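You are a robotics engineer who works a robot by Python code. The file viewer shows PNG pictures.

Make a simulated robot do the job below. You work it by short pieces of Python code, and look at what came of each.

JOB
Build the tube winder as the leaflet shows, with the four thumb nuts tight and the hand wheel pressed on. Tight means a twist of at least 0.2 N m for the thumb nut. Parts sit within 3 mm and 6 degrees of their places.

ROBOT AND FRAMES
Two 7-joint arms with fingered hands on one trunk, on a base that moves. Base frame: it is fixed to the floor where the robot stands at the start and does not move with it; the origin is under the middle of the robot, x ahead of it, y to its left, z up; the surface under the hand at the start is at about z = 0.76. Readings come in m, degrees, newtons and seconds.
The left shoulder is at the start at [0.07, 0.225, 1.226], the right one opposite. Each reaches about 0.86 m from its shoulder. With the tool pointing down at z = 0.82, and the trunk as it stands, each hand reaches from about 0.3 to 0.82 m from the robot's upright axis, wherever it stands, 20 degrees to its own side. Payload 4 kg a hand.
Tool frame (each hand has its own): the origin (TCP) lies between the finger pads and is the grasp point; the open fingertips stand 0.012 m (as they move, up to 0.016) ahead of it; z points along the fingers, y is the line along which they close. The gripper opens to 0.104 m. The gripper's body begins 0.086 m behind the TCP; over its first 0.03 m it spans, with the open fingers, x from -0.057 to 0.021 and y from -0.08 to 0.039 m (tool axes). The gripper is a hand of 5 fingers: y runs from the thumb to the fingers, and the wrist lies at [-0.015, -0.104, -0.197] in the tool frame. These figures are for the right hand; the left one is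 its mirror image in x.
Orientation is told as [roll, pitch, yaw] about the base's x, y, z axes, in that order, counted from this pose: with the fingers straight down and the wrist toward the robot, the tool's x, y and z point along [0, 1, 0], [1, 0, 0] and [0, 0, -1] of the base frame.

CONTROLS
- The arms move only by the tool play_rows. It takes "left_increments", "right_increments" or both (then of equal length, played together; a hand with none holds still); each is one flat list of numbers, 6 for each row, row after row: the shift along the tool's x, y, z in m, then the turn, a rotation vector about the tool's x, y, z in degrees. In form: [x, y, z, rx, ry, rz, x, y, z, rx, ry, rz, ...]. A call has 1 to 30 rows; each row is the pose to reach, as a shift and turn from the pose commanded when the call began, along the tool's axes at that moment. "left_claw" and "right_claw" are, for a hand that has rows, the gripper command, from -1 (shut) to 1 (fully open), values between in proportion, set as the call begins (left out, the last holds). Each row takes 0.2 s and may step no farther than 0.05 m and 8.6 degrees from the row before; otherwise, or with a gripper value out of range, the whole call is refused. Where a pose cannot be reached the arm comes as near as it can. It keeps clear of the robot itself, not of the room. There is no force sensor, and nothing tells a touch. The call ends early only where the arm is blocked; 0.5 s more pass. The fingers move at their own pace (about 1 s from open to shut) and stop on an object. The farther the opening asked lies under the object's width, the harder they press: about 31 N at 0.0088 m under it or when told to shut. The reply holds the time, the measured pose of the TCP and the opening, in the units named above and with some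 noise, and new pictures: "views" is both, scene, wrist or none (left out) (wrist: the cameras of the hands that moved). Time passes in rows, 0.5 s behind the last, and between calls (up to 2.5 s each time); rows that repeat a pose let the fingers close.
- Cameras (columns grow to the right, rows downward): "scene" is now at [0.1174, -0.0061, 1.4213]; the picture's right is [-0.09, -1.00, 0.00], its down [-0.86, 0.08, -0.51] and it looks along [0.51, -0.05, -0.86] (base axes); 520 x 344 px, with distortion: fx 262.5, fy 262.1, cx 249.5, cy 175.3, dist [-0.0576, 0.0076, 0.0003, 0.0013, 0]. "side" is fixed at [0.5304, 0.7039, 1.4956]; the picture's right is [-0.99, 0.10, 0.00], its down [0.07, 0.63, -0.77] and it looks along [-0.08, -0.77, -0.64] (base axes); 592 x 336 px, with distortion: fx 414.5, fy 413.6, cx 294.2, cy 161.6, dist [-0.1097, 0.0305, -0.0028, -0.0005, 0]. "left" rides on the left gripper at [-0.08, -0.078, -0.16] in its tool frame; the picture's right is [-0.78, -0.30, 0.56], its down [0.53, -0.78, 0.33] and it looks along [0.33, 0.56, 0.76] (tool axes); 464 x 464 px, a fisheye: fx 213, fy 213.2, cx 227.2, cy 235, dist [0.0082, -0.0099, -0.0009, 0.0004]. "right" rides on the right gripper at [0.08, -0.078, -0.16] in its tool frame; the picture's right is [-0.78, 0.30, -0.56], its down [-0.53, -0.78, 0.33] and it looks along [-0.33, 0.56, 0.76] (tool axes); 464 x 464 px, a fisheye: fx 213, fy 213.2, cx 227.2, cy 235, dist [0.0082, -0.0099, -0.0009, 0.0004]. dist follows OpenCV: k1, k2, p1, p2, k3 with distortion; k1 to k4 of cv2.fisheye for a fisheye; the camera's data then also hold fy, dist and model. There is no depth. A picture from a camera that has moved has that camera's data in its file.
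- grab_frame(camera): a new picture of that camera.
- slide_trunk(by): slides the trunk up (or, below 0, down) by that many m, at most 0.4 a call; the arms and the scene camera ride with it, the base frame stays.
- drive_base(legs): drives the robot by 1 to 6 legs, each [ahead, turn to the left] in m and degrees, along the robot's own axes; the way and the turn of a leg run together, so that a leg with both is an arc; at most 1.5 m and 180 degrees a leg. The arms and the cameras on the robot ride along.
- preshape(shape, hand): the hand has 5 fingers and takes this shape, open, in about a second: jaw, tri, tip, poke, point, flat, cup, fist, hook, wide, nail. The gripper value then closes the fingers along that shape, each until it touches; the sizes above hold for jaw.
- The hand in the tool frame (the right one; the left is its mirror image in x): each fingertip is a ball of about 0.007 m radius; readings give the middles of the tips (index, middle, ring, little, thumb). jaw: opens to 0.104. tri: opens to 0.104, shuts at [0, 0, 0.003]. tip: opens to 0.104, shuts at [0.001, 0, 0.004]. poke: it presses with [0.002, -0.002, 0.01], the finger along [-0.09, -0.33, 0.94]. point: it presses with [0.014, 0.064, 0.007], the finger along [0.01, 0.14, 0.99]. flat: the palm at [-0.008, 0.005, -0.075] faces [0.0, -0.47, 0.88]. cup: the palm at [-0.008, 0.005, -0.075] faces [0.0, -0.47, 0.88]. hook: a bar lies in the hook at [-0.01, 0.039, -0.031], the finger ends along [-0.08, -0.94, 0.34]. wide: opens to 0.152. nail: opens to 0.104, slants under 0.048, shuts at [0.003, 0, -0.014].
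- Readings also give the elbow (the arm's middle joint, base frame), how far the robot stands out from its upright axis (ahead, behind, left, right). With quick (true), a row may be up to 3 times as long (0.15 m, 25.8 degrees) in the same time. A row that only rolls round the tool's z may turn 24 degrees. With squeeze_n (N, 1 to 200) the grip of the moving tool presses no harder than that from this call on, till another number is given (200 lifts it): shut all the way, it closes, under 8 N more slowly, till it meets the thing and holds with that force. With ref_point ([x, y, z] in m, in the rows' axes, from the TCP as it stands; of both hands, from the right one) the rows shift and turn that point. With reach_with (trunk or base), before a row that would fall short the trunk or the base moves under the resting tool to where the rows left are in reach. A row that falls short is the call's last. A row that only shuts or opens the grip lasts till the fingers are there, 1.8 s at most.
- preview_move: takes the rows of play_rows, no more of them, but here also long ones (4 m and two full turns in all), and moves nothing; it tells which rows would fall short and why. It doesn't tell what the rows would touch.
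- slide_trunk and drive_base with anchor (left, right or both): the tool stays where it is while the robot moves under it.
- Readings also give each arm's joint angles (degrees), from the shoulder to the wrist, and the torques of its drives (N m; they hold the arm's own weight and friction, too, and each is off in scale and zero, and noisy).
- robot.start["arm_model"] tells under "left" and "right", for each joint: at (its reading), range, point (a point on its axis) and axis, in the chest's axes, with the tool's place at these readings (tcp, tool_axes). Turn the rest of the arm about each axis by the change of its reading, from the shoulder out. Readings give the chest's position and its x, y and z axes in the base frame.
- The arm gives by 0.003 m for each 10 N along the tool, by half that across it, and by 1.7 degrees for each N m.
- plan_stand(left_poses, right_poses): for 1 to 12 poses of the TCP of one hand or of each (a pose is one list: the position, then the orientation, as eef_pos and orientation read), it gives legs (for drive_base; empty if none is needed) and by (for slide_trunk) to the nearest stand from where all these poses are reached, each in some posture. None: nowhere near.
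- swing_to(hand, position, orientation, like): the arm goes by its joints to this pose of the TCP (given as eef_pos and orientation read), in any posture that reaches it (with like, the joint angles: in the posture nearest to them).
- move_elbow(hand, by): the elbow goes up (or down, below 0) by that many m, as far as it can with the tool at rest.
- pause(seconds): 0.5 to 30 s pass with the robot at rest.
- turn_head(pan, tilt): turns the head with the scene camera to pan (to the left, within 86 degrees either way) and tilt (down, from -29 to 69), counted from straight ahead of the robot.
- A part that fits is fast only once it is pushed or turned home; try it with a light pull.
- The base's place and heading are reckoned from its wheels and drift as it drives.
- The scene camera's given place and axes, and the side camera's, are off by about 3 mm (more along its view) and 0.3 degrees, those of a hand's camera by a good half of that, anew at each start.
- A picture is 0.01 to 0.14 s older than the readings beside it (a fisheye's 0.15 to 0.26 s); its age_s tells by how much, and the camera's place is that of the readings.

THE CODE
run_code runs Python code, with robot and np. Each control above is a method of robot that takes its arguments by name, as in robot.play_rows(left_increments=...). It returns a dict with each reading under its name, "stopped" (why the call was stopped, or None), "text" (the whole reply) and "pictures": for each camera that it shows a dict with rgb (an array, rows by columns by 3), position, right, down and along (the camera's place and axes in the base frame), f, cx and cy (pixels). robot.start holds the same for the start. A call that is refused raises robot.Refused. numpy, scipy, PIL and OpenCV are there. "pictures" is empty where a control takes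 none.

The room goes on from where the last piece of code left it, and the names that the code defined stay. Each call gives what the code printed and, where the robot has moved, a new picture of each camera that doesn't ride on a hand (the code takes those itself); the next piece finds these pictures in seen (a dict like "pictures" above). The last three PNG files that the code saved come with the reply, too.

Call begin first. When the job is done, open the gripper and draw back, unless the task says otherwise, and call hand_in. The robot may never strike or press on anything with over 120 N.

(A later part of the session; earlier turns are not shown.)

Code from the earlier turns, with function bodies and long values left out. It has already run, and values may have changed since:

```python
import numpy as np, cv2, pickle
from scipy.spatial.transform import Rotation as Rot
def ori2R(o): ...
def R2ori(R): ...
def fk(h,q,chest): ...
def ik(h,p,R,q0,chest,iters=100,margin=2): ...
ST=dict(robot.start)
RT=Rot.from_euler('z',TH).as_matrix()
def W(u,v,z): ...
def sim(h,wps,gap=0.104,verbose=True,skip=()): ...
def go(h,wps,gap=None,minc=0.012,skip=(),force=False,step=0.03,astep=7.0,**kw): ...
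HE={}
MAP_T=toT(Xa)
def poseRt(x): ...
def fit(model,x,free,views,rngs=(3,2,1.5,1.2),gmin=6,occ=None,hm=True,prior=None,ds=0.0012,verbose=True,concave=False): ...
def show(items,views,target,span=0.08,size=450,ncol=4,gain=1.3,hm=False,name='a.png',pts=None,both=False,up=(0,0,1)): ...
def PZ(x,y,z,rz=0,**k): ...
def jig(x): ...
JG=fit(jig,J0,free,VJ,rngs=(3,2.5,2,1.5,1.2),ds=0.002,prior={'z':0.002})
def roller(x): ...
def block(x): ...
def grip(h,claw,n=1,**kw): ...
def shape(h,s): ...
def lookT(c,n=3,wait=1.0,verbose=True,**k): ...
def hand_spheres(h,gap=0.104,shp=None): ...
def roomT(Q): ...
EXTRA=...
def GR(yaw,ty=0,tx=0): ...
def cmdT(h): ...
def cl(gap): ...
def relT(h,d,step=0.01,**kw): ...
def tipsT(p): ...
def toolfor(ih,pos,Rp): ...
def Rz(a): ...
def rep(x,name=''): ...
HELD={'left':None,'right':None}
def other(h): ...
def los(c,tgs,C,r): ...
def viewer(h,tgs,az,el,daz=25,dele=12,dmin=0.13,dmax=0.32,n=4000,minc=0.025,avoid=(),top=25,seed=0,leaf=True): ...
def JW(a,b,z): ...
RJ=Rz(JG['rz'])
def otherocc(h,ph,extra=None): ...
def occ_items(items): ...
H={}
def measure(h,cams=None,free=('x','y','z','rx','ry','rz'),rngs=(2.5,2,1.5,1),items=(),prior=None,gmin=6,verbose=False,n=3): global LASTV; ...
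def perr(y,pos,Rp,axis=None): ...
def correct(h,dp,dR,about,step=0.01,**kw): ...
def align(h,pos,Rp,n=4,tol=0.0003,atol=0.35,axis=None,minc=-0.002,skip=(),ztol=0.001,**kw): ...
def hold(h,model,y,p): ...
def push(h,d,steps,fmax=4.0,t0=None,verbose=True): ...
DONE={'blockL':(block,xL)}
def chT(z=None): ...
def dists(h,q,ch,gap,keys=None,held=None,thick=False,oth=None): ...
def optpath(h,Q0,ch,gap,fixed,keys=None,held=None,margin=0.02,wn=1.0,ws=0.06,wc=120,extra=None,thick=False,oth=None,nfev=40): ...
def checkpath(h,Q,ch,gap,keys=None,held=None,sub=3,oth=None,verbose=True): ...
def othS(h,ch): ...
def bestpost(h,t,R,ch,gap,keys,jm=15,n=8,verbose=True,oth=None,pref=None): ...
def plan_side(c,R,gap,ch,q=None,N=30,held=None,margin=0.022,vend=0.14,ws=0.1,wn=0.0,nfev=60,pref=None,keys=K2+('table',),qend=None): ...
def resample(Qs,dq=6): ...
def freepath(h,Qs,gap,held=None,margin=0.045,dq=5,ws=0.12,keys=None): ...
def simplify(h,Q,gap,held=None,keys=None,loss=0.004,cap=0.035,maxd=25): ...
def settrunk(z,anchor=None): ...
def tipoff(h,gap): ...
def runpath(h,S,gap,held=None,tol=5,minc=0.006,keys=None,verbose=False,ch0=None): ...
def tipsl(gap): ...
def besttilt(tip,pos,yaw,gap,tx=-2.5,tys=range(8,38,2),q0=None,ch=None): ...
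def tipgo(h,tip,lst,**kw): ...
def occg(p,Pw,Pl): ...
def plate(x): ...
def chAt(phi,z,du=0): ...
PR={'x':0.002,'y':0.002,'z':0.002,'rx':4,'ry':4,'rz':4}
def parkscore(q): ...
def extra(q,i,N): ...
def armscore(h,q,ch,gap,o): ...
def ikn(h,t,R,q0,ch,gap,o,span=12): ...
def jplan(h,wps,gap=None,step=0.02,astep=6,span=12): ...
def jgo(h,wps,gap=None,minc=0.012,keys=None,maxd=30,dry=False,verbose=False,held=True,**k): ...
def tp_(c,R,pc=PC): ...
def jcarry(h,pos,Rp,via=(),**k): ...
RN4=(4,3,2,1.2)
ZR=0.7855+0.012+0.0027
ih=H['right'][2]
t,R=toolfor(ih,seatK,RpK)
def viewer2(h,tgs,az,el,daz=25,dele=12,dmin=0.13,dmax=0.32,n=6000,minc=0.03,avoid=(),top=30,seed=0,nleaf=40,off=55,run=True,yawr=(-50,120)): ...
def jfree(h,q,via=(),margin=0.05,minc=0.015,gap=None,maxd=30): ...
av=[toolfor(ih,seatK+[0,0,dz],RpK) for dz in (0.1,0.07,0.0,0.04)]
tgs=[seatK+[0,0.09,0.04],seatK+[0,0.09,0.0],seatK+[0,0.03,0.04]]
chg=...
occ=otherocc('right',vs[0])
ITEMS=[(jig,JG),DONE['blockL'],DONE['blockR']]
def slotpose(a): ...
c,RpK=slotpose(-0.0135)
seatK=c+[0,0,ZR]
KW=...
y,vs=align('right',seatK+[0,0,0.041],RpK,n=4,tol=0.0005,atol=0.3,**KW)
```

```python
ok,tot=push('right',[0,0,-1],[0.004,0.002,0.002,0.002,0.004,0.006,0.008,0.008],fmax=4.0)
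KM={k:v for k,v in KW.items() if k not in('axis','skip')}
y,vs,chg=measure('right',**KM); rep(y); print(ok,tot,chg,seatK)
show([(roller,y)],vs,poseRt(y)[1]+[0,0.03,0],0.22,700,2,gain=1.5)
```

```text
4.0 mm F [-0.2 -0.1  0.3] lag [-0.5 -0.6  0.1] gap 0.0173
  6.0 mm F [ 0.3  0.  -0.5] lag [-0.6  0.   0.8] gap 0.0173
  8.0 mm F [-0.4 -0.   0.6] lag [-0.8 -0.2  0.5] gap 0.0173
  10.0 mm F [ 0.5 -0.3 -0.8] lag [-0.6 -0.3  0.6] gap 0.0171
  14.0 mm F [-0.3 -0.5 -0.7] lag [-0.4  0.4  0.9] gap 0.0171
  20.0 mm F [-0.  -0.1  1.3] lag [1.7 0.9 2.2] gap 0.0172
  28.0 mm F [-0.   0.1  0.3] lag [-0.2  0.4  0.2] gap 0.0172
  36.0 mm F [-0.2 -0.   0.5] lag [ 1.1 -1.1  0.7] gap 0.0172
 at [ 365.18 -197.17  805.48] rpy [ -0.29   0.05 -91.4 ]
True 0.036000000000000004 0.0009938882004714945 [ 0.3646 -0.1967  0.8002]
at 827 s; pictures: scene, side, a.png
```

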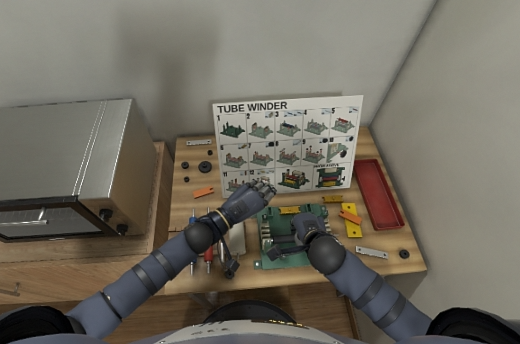

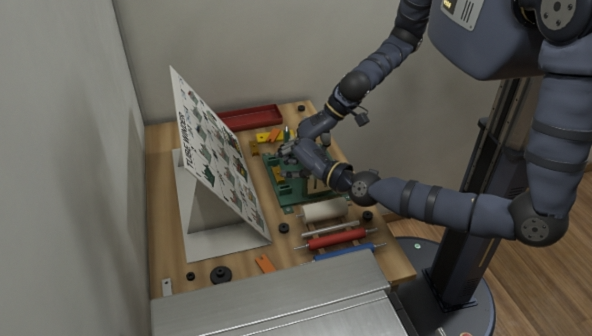

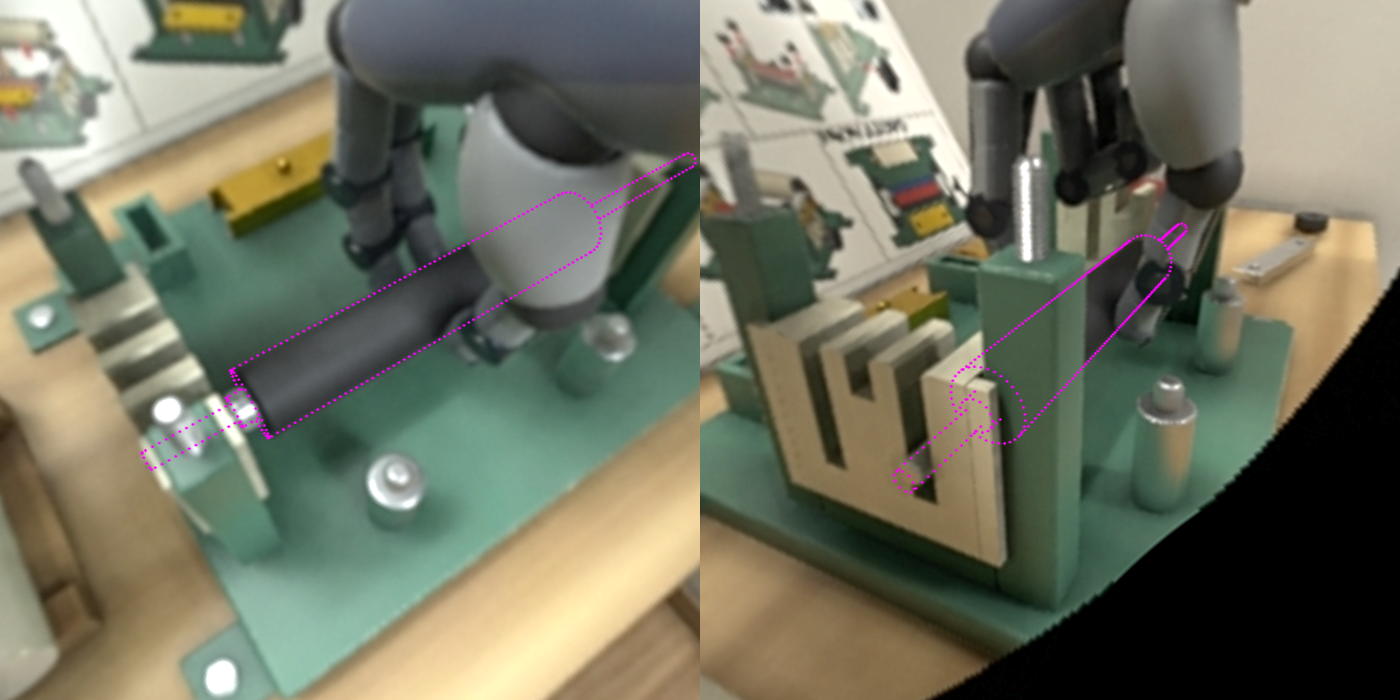

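```python
ok,tot=push('right',[0,0,-1],[0.003,0.001,0.001,0.001,0.001,0.001],fmax=2.5); print(ok,tot)
grip('right',cl(0.036),3); HELD['right']=None
relT('right',[0,0,0.06],step=0.01,minc=0.0)
p=lookT('right'); pl=lookT('left',wait=0)
xk=dict(y,x=seatK[0],y=seatK[1],z=seatK[2],rx=0.,ry=0.,rz=0.,R0=RpK)
xk=fit(roller,xk,['x','y','z','rx','rz'],[p,pl],occ=otherocc('right',p,occ_items(ITEMS)),rngs=(3,2,1.5,1.2)); rep(xk); DONE['black']=(roller,xk)
show([(roller,xk)],[p,pl],seatK+[0,0.02,0],0.24,700,2,gain=1.5)
```

```text
3.0 mm F [-0.3  0.4  0.6] lag [ 0.1 -0.6  1.3] gap 0.0174
  4.0 mm F [-0.1  0.4 -1.9] lag [ 0.2 -0.1  0.2] gap 0.0177
  5.0 mm F [-0.1  0.3 -3.3] lag [ 0.2 -0.1  1. ] gap 0.0177
False 0.005
right pos [ 0.3975 -0.1385  0.8006] ori [-0.9  0.1  8.1] err mm [ 1.3 -0.3 -0.4] deg [-0.   0.1  0.1] gap 0.0354 q [-10.2, 27.1, -38.8, 114.8, -13.1, -62.9, 47.4] elb [0.0865, -0.3936, 1.0248] t 832.2
right pos [ 0.3952 -0.139   0.863 ] ori [-0.9  0.1  8.1] err mm [-1.  -0.8  2. ] deg [-0.   0.1  0.1] gap 0.0354 q [-9.3, 28.1, -37.3, 125.6, -9.8, -73.3, 43.9] elb [0.0942, -0.3994, 1.0228] t 833.8
loc right 106 med 0.045 d [ 0.35 -0.5  -0.16] [-0.04  0.09  0.03] tool-cmd(T) mm [-1.03  0.77  1.21] [-0.15  0.24  0.12]
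loc left 62 med 0.057 d [ 0.4   0.49 -0.18] [-0.02  0.12  0.01] tool-cmd(T) mm [ 0.88  0.08 -0.44] [0.04 0.27 0.19]
fit n 358 med 0.17 x=364.82(0.23) y=-197.24(0.25) z=802.40(0.36) rx=-0.20(0.29) rz=0.17(0.24)
 at [ 364.82 -197.24  802.4 ] rpy [  0.    -0.2  -90.07]
at 835 s; pictures: scene, side, a.png
```

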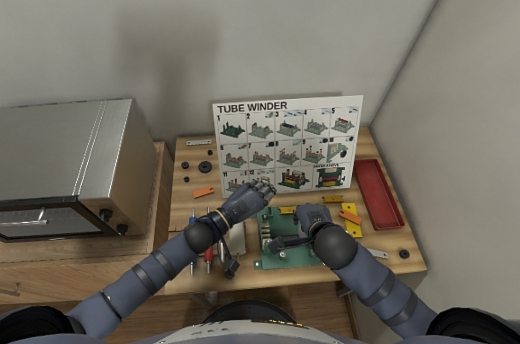

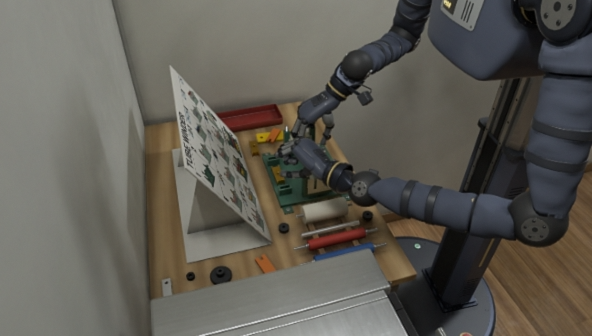

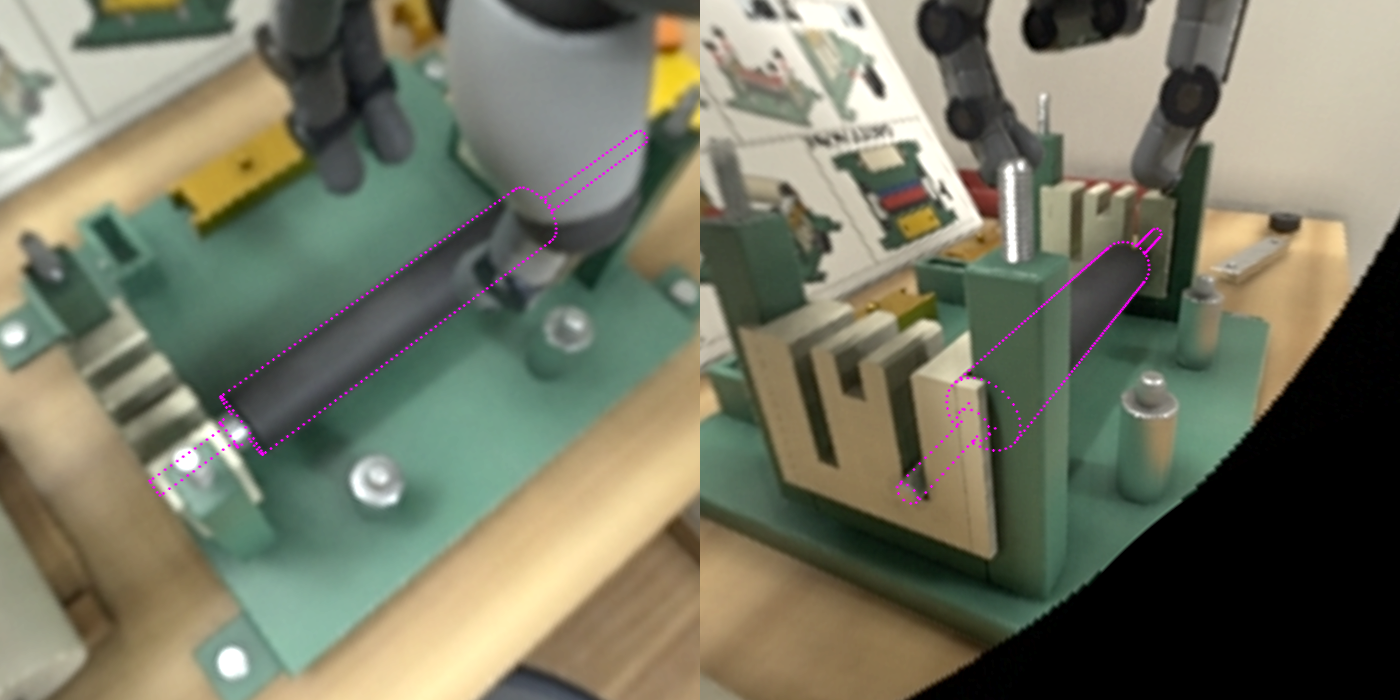

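```python
RL=dict(r=0.0117,hl=0.0653,rc=0.005,hc=0.0708,rj=0.0028,j0=0.098,j1=0.098); ZR=0.8024
EXTRA['rolls']=[([0.29,0.036,0.76],[0.49,0.107,0.795])]+EXTRA['rolls'][1:]+[([0.34,-0.07,0.76],[0.445,0.16,0.774])]
EXTRA['black']=[([0.353,-0.263,0.79],[0.377,-0.131,0.8142]),([0.3615,-0.321,0.799],[0.368,-0.098,0.8055])]
c,RpB2=slotpose(0.0135); seatB=c+[0,0,ZR]; ch=chT()
for z in (1.32,1.38,1.43):
  for dz in (0,0.1):
    t,R=tp_(seatB+[0,0,dz],GR(0,0,38)); print(z,dz,end=' '); bestpost('right',t,R,chT(z),0.019,('rwall','leaf','jig','pad1'),n=2,jm=10,pref=np.array(ST['right_joint angles']))
  t,R=tp_((0.3917,0.0941,0.783),GR(90,0,38)); print(z,'pick',end=' '); bestpost('right',t,R,chT(z),0.03,('oven','leaf','jig','cab'),n=2,jm=10,pref=np.array([43,-3,-86,70,59,-46,-27]))
```

```text
1.32 0 [ 16.  18. -38.  93.  25. -95.  32.] {'jig': 12, 'pad1': 12} arm {} [ 0.165 -0.369  1.02 ]
1.32 0.1 [  30.   29.  -49.  106.   43. -103.   48.] {} arm {} [ 0.217 -0.428  1.071]
1.32 pick none
1.38 0 [ 14.  15. -37.  81.  21. -86.  28.] {'jig': 12, 'pad1': 12} arm {} [ 0.159 -0.35   1.072]
1.38 0.1 [  19.   20.  -39.   99.   28. -101.   35.] {} arm {} [ 0.175 -0.381  1.088]
1.38 pick none
1.43 0 [ 15.  13. -39.  70.  21. -76.  26.] {'jig': 12, 'pad1': 12} arm {} [ 0.165 -0.337  1.121]
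1.43 0.1 [ 16.  18. -38.  91.  25. -93.  32.] {} arm {} [ 0.164 -0.368  1.129]
1.43 pick none
at 835 s; pictures: none, as the robot has not moved
```

```python
qVL=np.array(ST['left_joint angles']); poseVL=cmdT('left')
qPL,e=ik('left',np.array([0.36,0.38,1.10]),ori2R([0,-25,-10]),[10,50,-30,125,10,-50,20],chT(),margin=8); print(np.round(qPL),e,np.round(fk('left',qPL,chT())[2][3],3))
jfree('left',qPL)
settrunk(1.37,anchor='right')
xr=PZ(0.3917,0.0941,0.783,0.35,**RL); cR=np.array([xr['x'],xr['y'],xr['z']])
def pickroller(xr,gap=0.033,N=14,dz=0.0):
    cR=np.array([xr['x'],xr['y'],xr['z']]); R=GR(90,0,0)
    grip('right',cl(gap),1,quiet=True)
    t0=cmdT('right')[0]
    jgo('right',[((t0[0],t0[1],0.92),None),((0.38,-0.06,0.93),GR(60,0,0)),tp_(cR+[0,-0.01,0.10],R),tp_(cR+[0,0,0.035],R)],gap=gap,step=0.04,astep=10)
    p=lookT('right'); tp=tipsT(p)[[0,1,4]]; m=(tp[0]+tp[1])/4+tp[2]/2
    x=fit(roller,xr,['x','y','rz'],[p],rngs=RN4); print('tips mid',np.round(m*1000,1))
    show([(roller,x)],[p],cR,0.24,600,2,gain=1.6,both=True,pts=list(tp))
    return x,m
xr,m=pickroller(xr)
```

```text
[-58.  29.  65. 136.  87. -46. -24.] 0.004335913228194075 [-0.109  0.376  1.164]
path clearance mm {'jig': (30, 0)}
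left at [0.361 0.383 1.099] [ -0.4 -25.1 -10.3] q [-56.6, 28.6, 64.9, 136.0, 86.8, -46.8, -24.2] chest 1.3187 {}
left pos [0.2944 0.4369 1.1505] ori [ -0.6 -25.3  -0.7] err mm [-0.1 -0.7  0.2] deg [-0.2 -0.2  0. ] gap 0.0283 q [-56.8, 28.8, 65.1, 135.9, 87.0, -46.6, -24.0] elb [-0.1672, 0.3487, 1.2091] t 843.0
right pos [ 0.3954 -0.1388  0.863 ] ori [-0.9  0.1  8.1] err mm [-0.8 -0.6  2. ] deg [-0.   0.1  0.1] gap 0.0354 q [-10.6, 27.1, -38.2, 116.8, -12.7, -64.6, 46.4] elb [0.0874, -0.3958, 1.0732] t 843.0
chest [0.0268, -0.0345, 1.3712] [-0.866, 0.074]
path clearance mm {'rolls': (17, 14), 'black': (40, 0)}
  end q [ 35.   1. -79.  68.  57. -46. -38.] elbow [ 0.26  -0.272  1.101] ik 0.0
right at [0.392 0.094 0.822] [-0. -0. 90.] q [33.9, 0.8, -77.4, 68.1, 56.5, -46.9, -38.8] chest 1.3712 {'rolls': 17}
loc right 8 med 0.032 d [-0.58 -0.89 -0.68] [-0.06  0.06 -0.04] tool-cmd(T) mm [-0.22  0.7  -0.95] [-0.34 -0.05 -0.07]
fit n 267 med 0.28 x=391.78(0.20) y=93.83(0.15) rz=0.54(0.17)
tips mid [391.7  95.4 817.1]
at 850 s; pictures: scene, side, a.png
```

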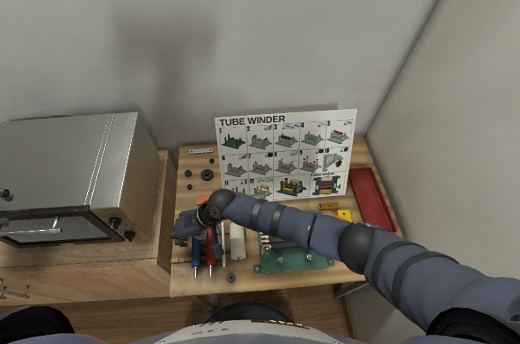

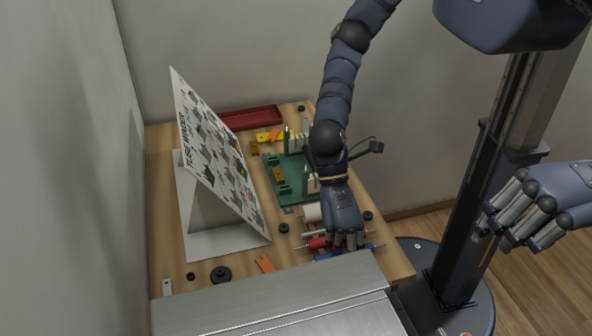

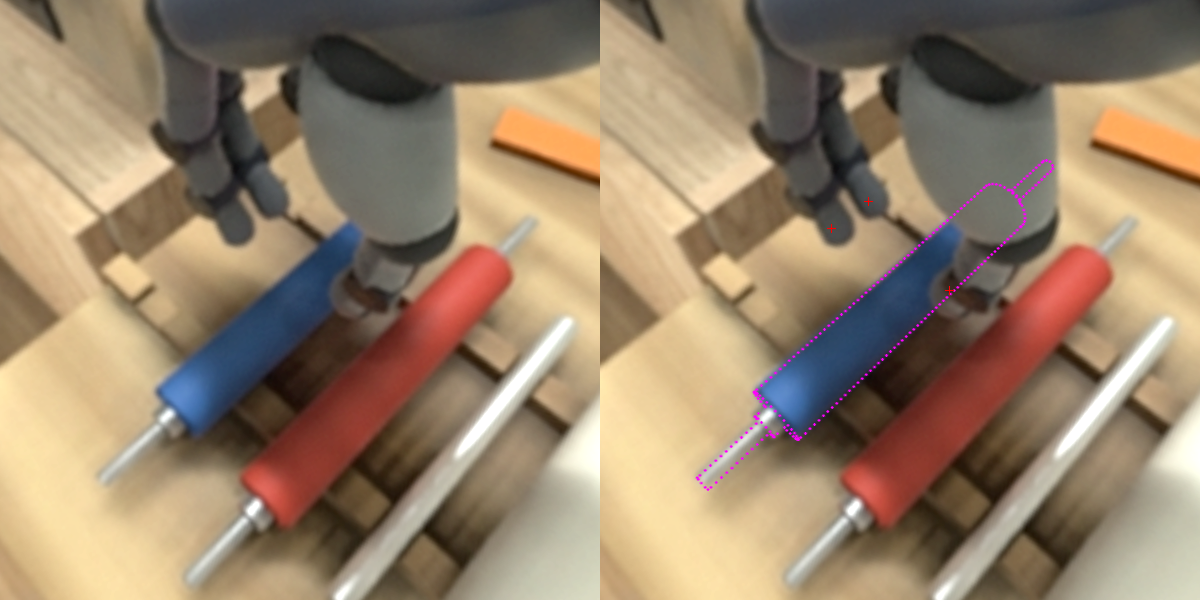

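```python
def takeroller(xr,m,N=14,bias=0.001):
    relT('right',[xr['x']-m[0],xr['y']+bias-m[1],xr['z']-0.0003-m[2]],step=0.007,minc=-0.03,skip=('rolls',),quiet=True)
    grip('right',-1,1,squeeze_n=6,quiet=True); grip('right',-1,2,squeeze_n=N)
    p=lookT('right'); y=fit(roller,xr,['x','y','rz'],[p],rngs=RN4,prior=PR); hold('right',roller,y,p)
    relT('right',[0,0,0.04],step=0.008,minc=-0.03,skip=('rolls','held'),quiet=True)
    return H['right'][2]
ih=takeroller(xr,m); print(ST['right_finger_gap'])
EXTRA['rolls'][0]=([0.29,0.036,0.76],[0.49,0.062,0.795])
jgo('right',[toolfor(ih,(0.39,0.07,0.90),Rz(0)),toolfor(ih,(0.39,-0.05,0.92),Rz(-20)),toolfor(ih,seatB+[0,0,0.115],RpB2),toolfor(ih,seatB+[0,0,0.095],RpB2)],step=0.03,astep=8)
av=[toolfor(ih,seatB+[0,0,dz],RpB2) for dz in (0.1,0.07)]+[tp_(seatB+[0,0,0.02],GR(0,0,20)),tp_(seatB,GR(0,0,38))]+[toolfor(ih,seatB+[0,0,0.04],RpB2)]
tgs=[seatB+[0,0.09,0.04],seatB+[0,0.09,0.0],seatB+[0,0.03,0.04]]
viewer2('left',tgs,110,20,daz=25,dele=12,dmin=0.13,dmax=0.28,avoid=av)
ITEMS=[(jig,JG),DONE['blockL'],DONE['blockR'],DONE['black']]; KW['items']=KM['items']=ITEMS
y,vs,chg=measure('right',**dict(KM,rngs=(5,3,2,1.2)),verbose=True); rep(y)
show([(roller,y)],vs,poseRt(y)[1],0.26,600,2,gain=1.5)
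```

```text
right pos [0.3727 0.1567 0.7865] ori [-0.1  0.2 99.6] err mm [-0.2 -0.6 -0.6] deg [-0.2 -0.1  0. ] gap 0.0204 q [32.2, -1.7, -77.4, 59.7, 59.4, -42.6, -45.8] elb [0.2908, -0.2081, 1.0949] t 853.5
loc right 4 med 0 d [0. 0. 0.] [0. 0. 0.] tool-cmd(T) mm [ 0.83  0.96 -0.4 ] [-0.25 -0.04 -0.05]
fit n 220 med 0.44 x=392.86(0.19) y=94.67(0.30) rz=0.82(0.24)
0.0202
path clearance mm {'jig': (25, 17), 'rolls': (27, 0)}
  end q [ -1.  31. -43. 120.  -6. -72.  49.] elbow [ 0.065 -0.425  1.08 ] ik 0.0
right at [ 0.391 -0.197  0.901] [-0.   0.2 -1.1] q [-0.6, 31.0, -43.4, 120.1, -5.6, -71.9, 49.6] chest 1.3716 {'jig': 25}
viewer d 0.132 az 123 el 31 at [ 0.508 -0.081  0.836] [ 29. -25. -68.] [  9.  19. -50.  82. -18.  -9.  11.]
path clearance mm {'oven': (39, 10), 'rolls': (26, 23)}
left at [ 0.508 -0.081  0.836] [ 28.5 -24.6 -68.4] q [7.7, 17.7, -48.5, 81.8, -12.8, -8.3, 4.2] chest 1.3709 {'rolls': 25}
loc right 109 med 0.049 d [0.2  1.25 0.2 ] [0.1  0.05 0.01] tool-cmd(T) mm [0.35 0.81 0.6 ] [-0.03  0.19  0.18]
loc left 62 med 0.064 d [ 0.76  1.   -0.41] [-0.05  0.08  0.08] tool-cmd(T) mm [ 0.31 -0.04 -0.48] [-0.03 -0.11  0.23]
fit n 557 med 0.15 x=391.72(0.11) y=-195.84(0.12) z=897.49(0.05) rx=-0.63(0.05) rz=-1.15(0.11)
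 at [ 391.72 -195.84  897.49] rpy [ -0.18  -0.67 -91.22]
at 869 s; pictures: scene, side, a.png
```

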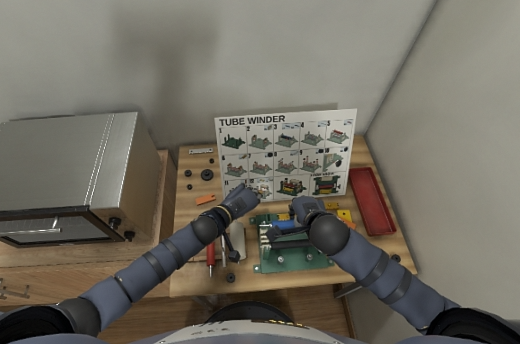

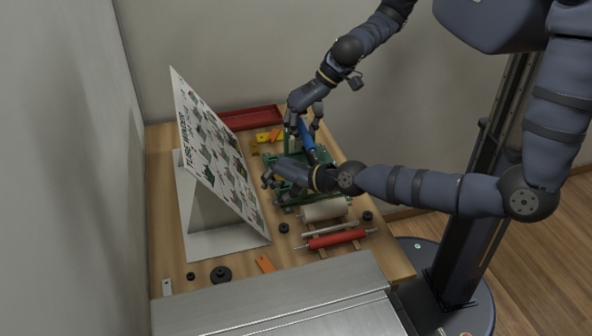

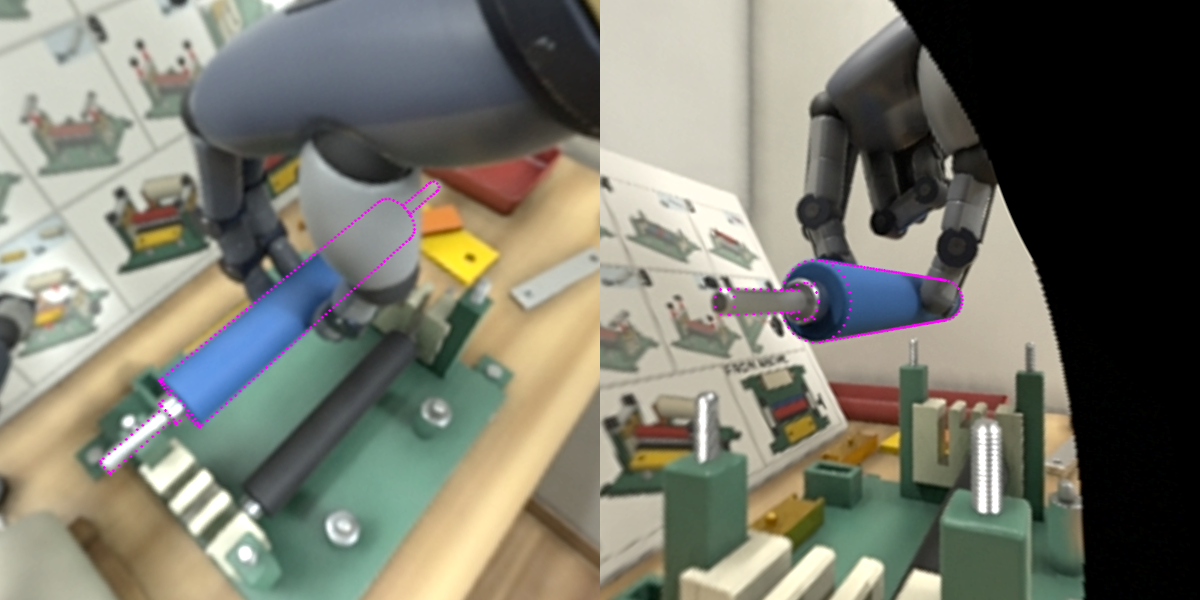

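```python
def refitblocks(vs,h='right',extra=()):
    for k in('blockL','blockR'):
        others=[v for kk,v in DONE.items() if kk!=k]+[(jig,JG)]+list(extra)
        x=dict(DONE[k][1],z1=0.014); DONE[k]=(block,fit(block,x,['x','y','rz'],vs,occ=otherocc(h,vs[0],occ_items(others)),rngs=(2.5,2,1.2),prior={'x':0.0007,'y':0.0007,'rz':1}))
refitblocks(vs,extra=[(roller,y)])
c,RpB2=slotpose(0.0135); seatB=c+[0,0,ZR]; print(seatB,RpB2[:,0])
y,vs=align('right',seatB+[0,0,0.039],RpB2,n=5,tol=0.0005,atol=0.35,**KW)
dp,dR,_=perr(y,seatB+[0,0,0.039],RpB2,0)
if np.hypot(*dp[:2])<0.0008 and np.degrees(Rot.from_matrix(dR).magnitude())<0.6:
    ok,tot=push('right',[0,0,-1],[0.004,0.002,0.002,0.002,0.004],fmax=4.0)
y,vs,chg=measure('right',**KM); rep(y)
show([(roller,y)],vs,poseRt(y)[1]+[0,0.03,0],0.22,600,2,gain=1.5)
```

```text
fit n 949 med 0.31 x=378.26(0.04) y=-113.09(0.04) rz=0.12(0.10)
fit n 780 med 0.29 x=379.10(0.08) y=-281.10(0.20) rz=1.15(0.37)
[ 0.3922 -0.1969  0.8024] [ 0.005 -1.    -0.   ]
  need mm [  0.47  -0.99 -56.06] deg [0.67 0.   1.52] in-hand change 0.07 leaf pts [109, 62]
  need mm [ 2.39  1.18 -2.04] deg [1.32 0.01 1.22] in-hand change 1.82 leaf pts [109, 59]
  need mm [-0.75 -0.82  0.23] deg [ 0.01  0.   -0.12] in-hand change 0.39 leaf pts [109, 59]
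  need mm [ 0.16 -0.07  0.4 ] deg [-0.12 -0.   -0.38] in-hand change 0.33 leaf pts [110, 59]
  need mm [-0.43 -0.15  0.25] deg [-0.7  -0.   -0.34] in-hand change 0.54 leaf pts [111, 59]
  need mm [-0.81 -0.8   0.24] deg [-0.37 -0.   -0.43] in-hand change 0.61 leaf pts [108, 59]
 at [ 393.09 -196.11  841.14] rpy [ -0.33   0.43 -89.16]
at 880 s; pictures: scene, side, a.png
```

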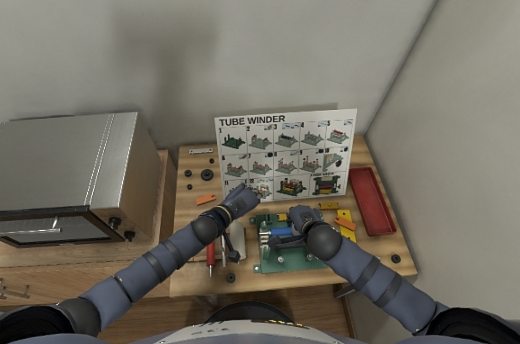

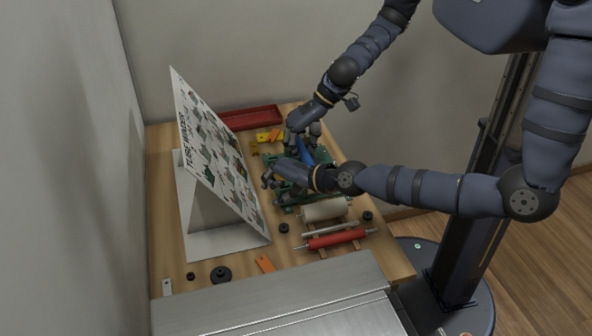

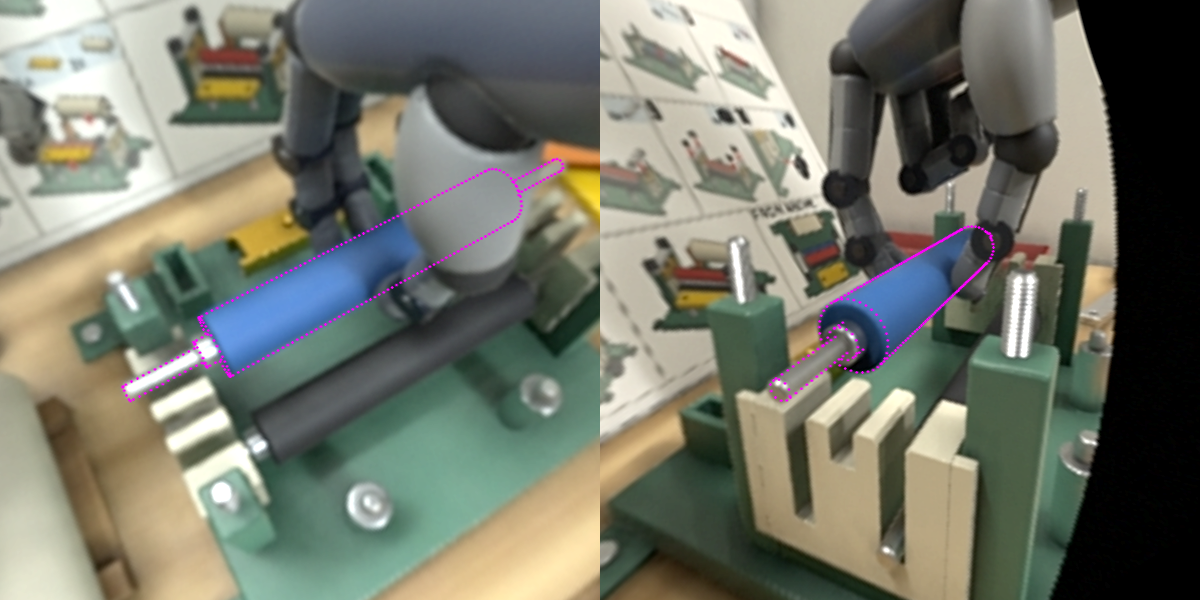

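```python
def align2(h,pos,Rp,ends,tol=0.0006,n=5,gain=0.7,axis=None,skip=('held','jig'),minc=-0.003,ztol=0.0012,**kw):
    "ends: points of the part (its own frame) whose sideways miss counts"
    for i in range(n+1):
        y,vs,ch=measure(h,**kw); dp,dR,t=perr(y,pos,Rp,axis); R=poseRt(y)[0]; P=np.array(ends)@R.T
        E=dp+P@dR.T-P; rv=np.degrees(Rot.from_matrix(dR).as_rotvec())
        print('  need mm',np.round(dp*1000,2),'deg',np.round(rv,2),'ends',np.round(E*1000,1).tolist(),'in-hand',round(ch*1000,2),[v['nobs'] for v in vs])
        ok=np.abs(E[:,:2]).max()<tol and np.abs(E[:,2]).max()<ztol
        if ok or i==n: return ok,y,vs
        g=1.0 if np.abs(E).max()>0.003 else gain
        correct(h,dp*g,Rot.from_rotvec(np.radians(rv)*g).as_matrix(),t,minc=minc,skip=skip)
ENDS=[[0.08,0,0],[-0.08,0,0]]
ok,y,vs=align2('right',seatB+[0,0,0.039],RpB2,ENDS,tol=0.0007,axis=0,**KM)
if ok: ok,tot=push('right',[0,0,-1],[0.004,0.002,0.002,0.002,0.004],fmax=4.0)
y,vs,chg=measure('right',**KM); rep(y)
show([(roller,y)],vs,poseRt(y)[1]+[0,0.03,0],0.22,600,2,gain=1.5)
```

```text
need mm [-0.87 -0.84  0.24] deg [-0.41 -0.   -0.49] ends [[-1.6, -0.8, 0.8], [-0.2, -0.8, -0.3]] in-hand 0.07 [108, 59]
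  need mm [-0.92 -0.82  0.24] deg [-0.41 -0.   -0.55] ends [[-1.7, -0.8, 0.8], [-0.2, -0.8, -0.3]] in-hand 0.05 [108, 59]
  need mm [-0.    0.29  0.81] deg [ 0.06  0.   -0.04] ends [[-0.1, 0.3, 0.7], [0.1, 0.3, 0.9]] in-hand 0.14 [108, 59]
  4.0 mm F [-0.4  0.2  1. ] lag [-0.7  1.6 -0.7] gap 0.0187
  6.0 mm F [-0.5  0.1  1. ] lag [-0.1  1.5  0.6] gap 0.0187
  8.0 mm F [-0.3  0.1  0.7] lag [ 0.1 -0.6  0. ] gap 0.0187
  10.0 mm F [-0.6  0.1  0.8] lag [0.3 1.1 1.4] gap 0.0183
  14.0 mm F [ 0.2  0.2 -0.1] lag [ 2.   1.3 -1.2] gap 0.0183
 at [ 391.66 -198.11  827.29] rpy [ -0.33  -0.44 -90.38]
at 891 s; pictures: scene, side, a.png
```

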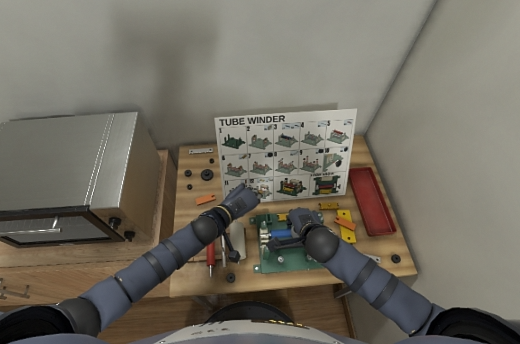

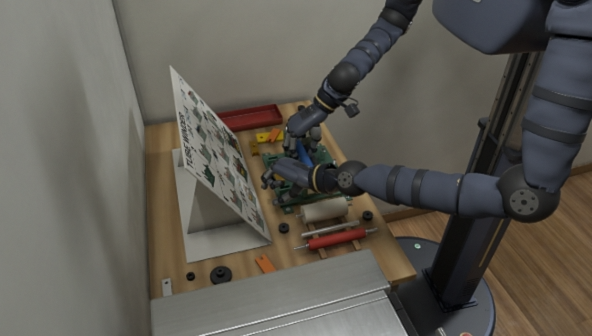

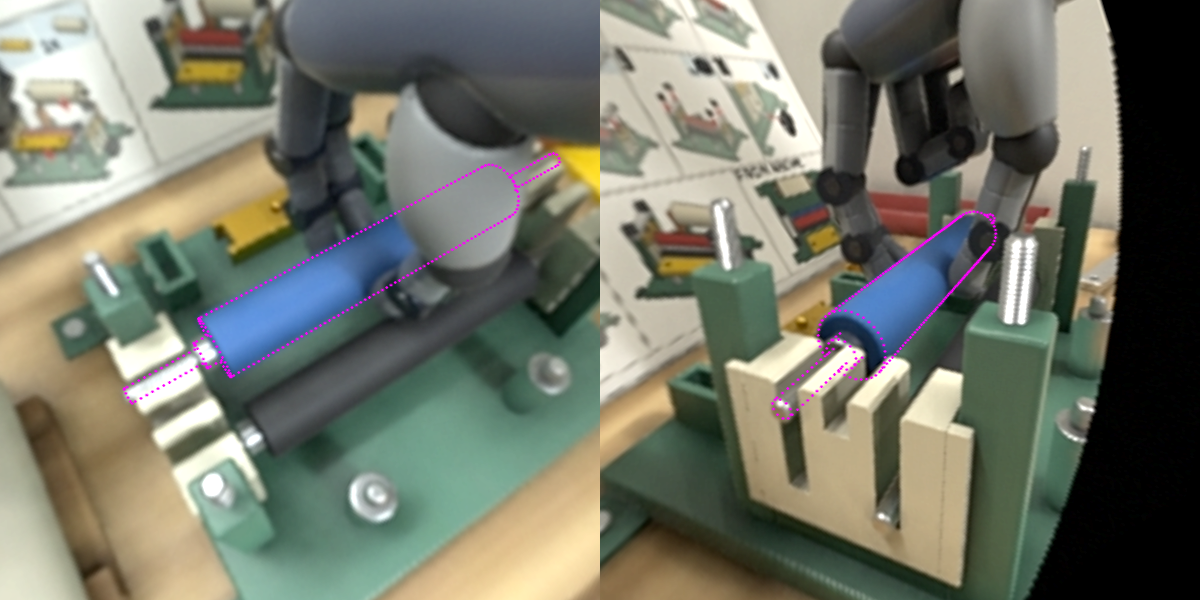

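```python
t,R=cmdT('right'); c0=poseRt(y)[1]; ax=-RpB2[:,0]; wp=[]
for a,dz in [(8,-0.003),(16,-0.006),(24,-0.009),(32,-0.012),(40,-0.016)]:
    dR=Rot.from_rotvec(np.radians(a)*ax).as_matrix(); wp.append((W(*(c0+np.array([0.0003,0.0008,dz])+dR@(t-c0))),RT@dR@R))
sim('right',wp,0.019,skip=('held',))
go('right',wp,astep=3,minc=-0.006,skip=('held',))
y,vs,chg=measure('right',**KM); rep(y); print(chg,[v['nobs'] for v in vs],ST['right_finger_gap'])
show([(roller,y)],vs,poseRt(y)[1]+[0,0.0,0],0.18,600,2,gain=1.5)
```

```text
sim right q [ 19.  19. -44.  82.  29. -87.  33.] emax 0.0 {'rwall': 0.099, 'table': 0.032, 'leaf': 0.083, 'jig': 0.02, 'pad1': 0.018, 'pad2': 0.093, 'black': 0.001, 'arm': 0.059} elbow [ 0.239  -0.3365  1.0772]
right pos [ 0.4239 -0.1287  0.8128] ori [ 0.4 40.3  9.5] err mm [ 0.3  0.8 -0.6] deg [ 0.   0.1 -0.1] gap 0.0183 q [19.1, 18.8, -43.4, 82.6, 28.6, -87.5, 32.6] elb [0.2356, -0.3369, 1.074] t 893.8
  near: {'table': 0.032, 'jig': 0.02, 'pad1': 0.018, 'black': 0.001, 'held_jig': -0.01}
 at [ 391.65 -197.44  811.15] rpy [-40.03  -0.28 -89.78]
0.0010073453508432683 [59, 48] 0.0183
at 895 s; pictures: scene, side, a.png
```

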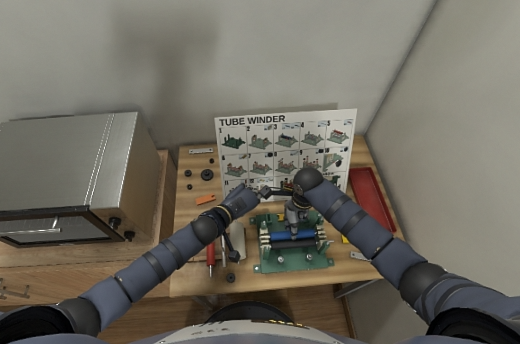

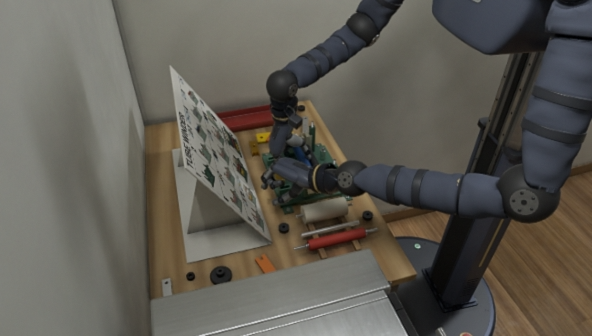

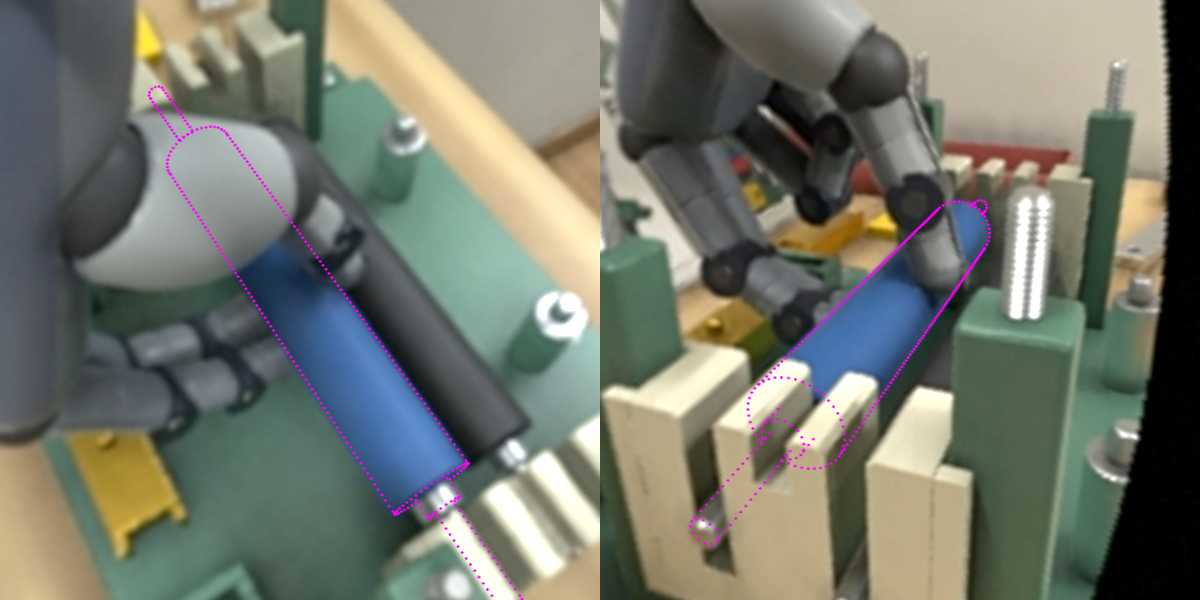

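```python
ok,tot=push('right',[0,0,-1],[0.002,0.0015,0.0015,0.001,0.001,0.001,0.001],fmax=2.0); print(ok,tot)
relT('right',[0,0,0.001],minc=-0.02,skip=('held',),quiet=True)
grip('right',cl(0.031),3); HELD['right']=None
zt=cmdT('right')[1][:,2]
relT('right',-0.035*zt,step=0.005,minc=-0.02)
t,R=cmdT('right'); go('right',[(W(*(np.array([0.385,-0.2,0.88]))),RT@GR(0,0,5))],minc=0.004)
p=lookT('right'); pl=lookT('left',wait=0)
xk=dict(y,x=seatB[0],y=seatB[1],z=seatB[2],rx=0.,ry=0.,rz=0.,R0=RpB2)
xk=fit(roller,xk,['x','y','z','rx','rz'],[p,pl],occ=otherocc('right',p,occ_items(ITEMS)),rngs=(3,2,1.5,1.2)); rep(xk); DONE['blue']=(roller,xk)
show([(roller,xk),DONE['black']],[p,pl],seatB+[-0.013,0.02,0],0.22,600,2,gain=1.5)
```

```text
2.0 mm F [-0.1 -0.2 -0.1] lag [ 0.3  0.1 -0.6] gap 0.0183
  3.5 mm F [-0.7  0.2 -0.2] lag [-0.5 -0.7 -0.4] gap 0.0183
  5.0 mm F [-0.1 -0.2  0.3] lag [-1.2  1.2 -0.3] gap 0.0183
  6.0 mm F [-0.3 -0.1  0.1] lag [-1.1  1.1  0.3] gap 0.0183
  7.0 mm F [-0.4  0.  -1.3] lag [0.2 0.7 0.9] gap 0.0183
  8.0 mm F [-0.7  0.2 -4. ] lag [0.4 0.8 1.5] gap 0.0186
False 0.008
right pos [ 0.4228 -0.1285  0.8075] ori [ 0.5 40.1  9.5] err mm [-0.8  1.   1.1] deg [ 0.1 -0.1 -0.1] gap 0.0303 q [18.9, 18.5, -43.6, 81.4, 28.2, -86.4, 32.4] elb [0.2392, -0.3369, 1.0741] t 904.6
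right pos [ 0.4464 -0.1265  0.8344] ori [ 0.4 40.2  9.6] err mm [ 0.5 -0.5  1.3] deg [ 0. -0.  0.] gap 0.0303 q [22.5, 17.8, -42.5, 81.3, 29.7, -90.1, 31.7] elb [0.2543, -0.3293, 1.0829] t 906.6
  near: {'jig': 0.036, 'pad1': 0.021, 'black': 0.031}
right pos [ 0.415  -0.1324  0.8801] ori [0.1 4.9 9.8] err mm [0.1 0.9 0.1] deg [ 0.1 -0.1  0.2] gap 0.0303 q [1.7, 32.2, -45.2, 116.6, -0.4, -71.4, 49.2] elb [0.1534, -0.4113, 1.085] t 908.2
loc right 114 med 0.053 d [ 0.44 -0.45  0.71] [-0.02  0.1  -0.02] tool-cmd(T) mm [1.3  1.5  0.35] [0.02 0.06 0.06]
loc left 62 med 0.062 d [ 0.97  1.04 -0.53] [-0.04  0.09  0.09] tool-cmd(T) mm [ 0.23  0.05 -0.62] [-0.02 -0.11  0.24]
fit n 382 med 0.21 x=389.99(0.15) y=-197.23(0.22) z=802.00(0.27) rx=0.82(0.23) rz=0.41(0.15)
 at [ 389.99 -197.23  802.  ] rpy [  0.01   0.82 -89.31]
at 909 s; pictures: scene, side, a.png
```

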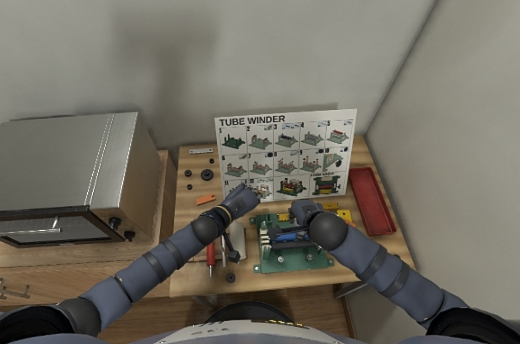

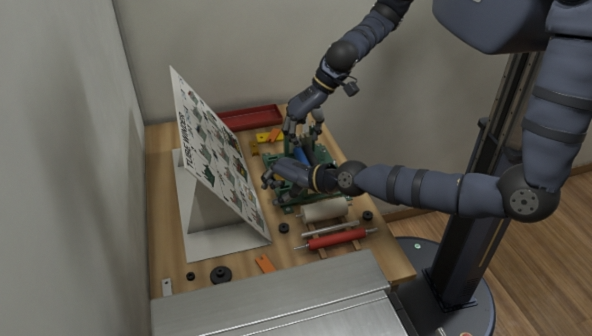

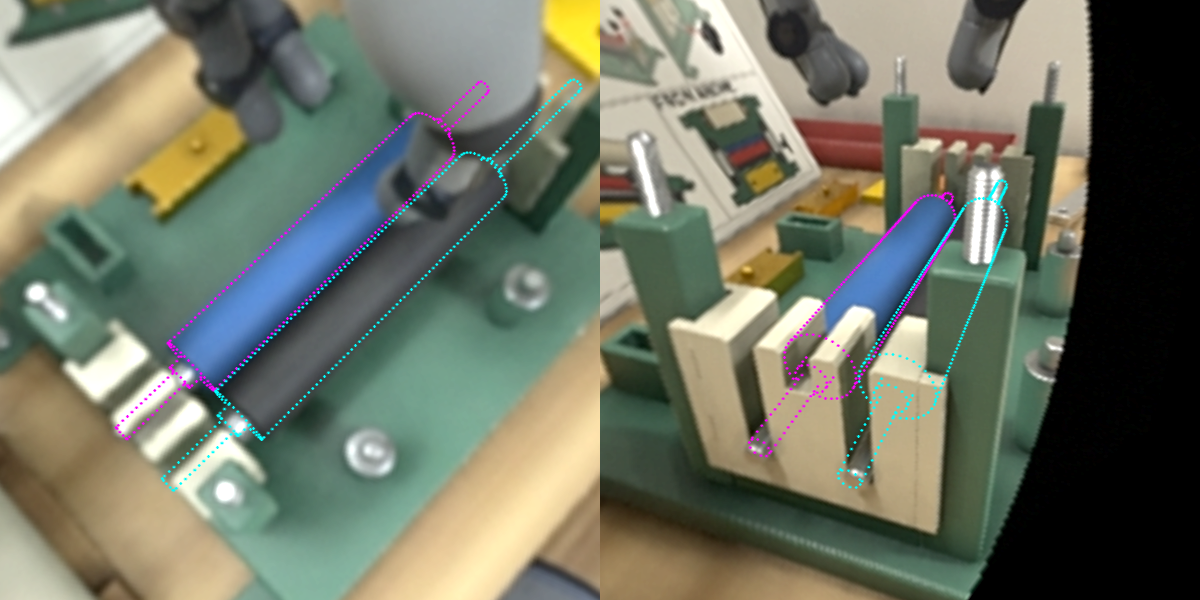

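```python
EXTRA['black']=[([0.353,-0.263,0.79],[0.404,-0.131,0.8142]),([0.3615,-0.321,0.799],[0.368,-0.098,0.8055])]
xr=PZ(0.3919,0.0493,0.783,0.25,**RL); cR=np.array([xr['x'],xr['y'],xr['z']]); R=GR(-90,0,0)
jgo('left',[((0.48,-0.02,0.90),None),tp_(cR+[0,0,0.11],R)],step=0.03,astep=10)
shape('left','tri'); grip('left',cl(0.033),4,quiet=True)
jgo('left',[tp_(cR+[0,0,0.035],R)])
p=lookT('left'); tp=tipsT(p)[[0,1,4]]; m=(tp[0]+tp[1])/4+tp[2]/2
xr=fit(roller,xr,['x','y','rz'],[p],rngs=RN4); print('tips mid',np.round(m*1000,1))
show([(roller,xr)],[p],cR,0.24,600,2,gain=1.6,both=True,pts=list(tp))
```

```text
path clearance mm {'rolls': (26, 0)}
  end q [  66.   49. -115.  108.   79.  -22.  -30.] elbow [0.334 0.398 1.272] ik 0.0
  dt 1.2 chest 1.3711 elbow mm 9 err [ 0.7 -0.4 -0.3] {}
left at [0.392 0.049 0.897] [  0.   0. -90.] q [64.4, 49.5, -111.9, 107.9, 77.8, -23.4, -30.3] chest 1.3711 {}
path clearance mm {'rolls': (18, 3)}
  end q [  68.   37. -131.   95.   98.   -6.  -45.] elbow [0.369 0.347 1.259] ik 0.0
  dt 1.1 chest 1.371 elbow mm 20 err [-1.1  1.2  0.6] {'rolls': 17}
left at [0.392 0.049 0.822] [  0.   0. -90.] q [65.2, 39.4, -126.0, 94.6, 93.1, -8.9, -43.1] chest 1.371 {'rolls': 17}
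loc left 46 med 0.028 d [-0.5   1.17 -0.37] [0.   0.01 0.08] tool-cmd(T) mm [-0.18 -0.79  0.03] [-0.14  0.05  0.25]
fit n 269 med 0.41 x=390.14(0.20) y=49.09(0.19) rz=-0.13(0.20)
tips mid [391.8  49.  818. ]
at 920 s; pictures: scene, side, a.png
```

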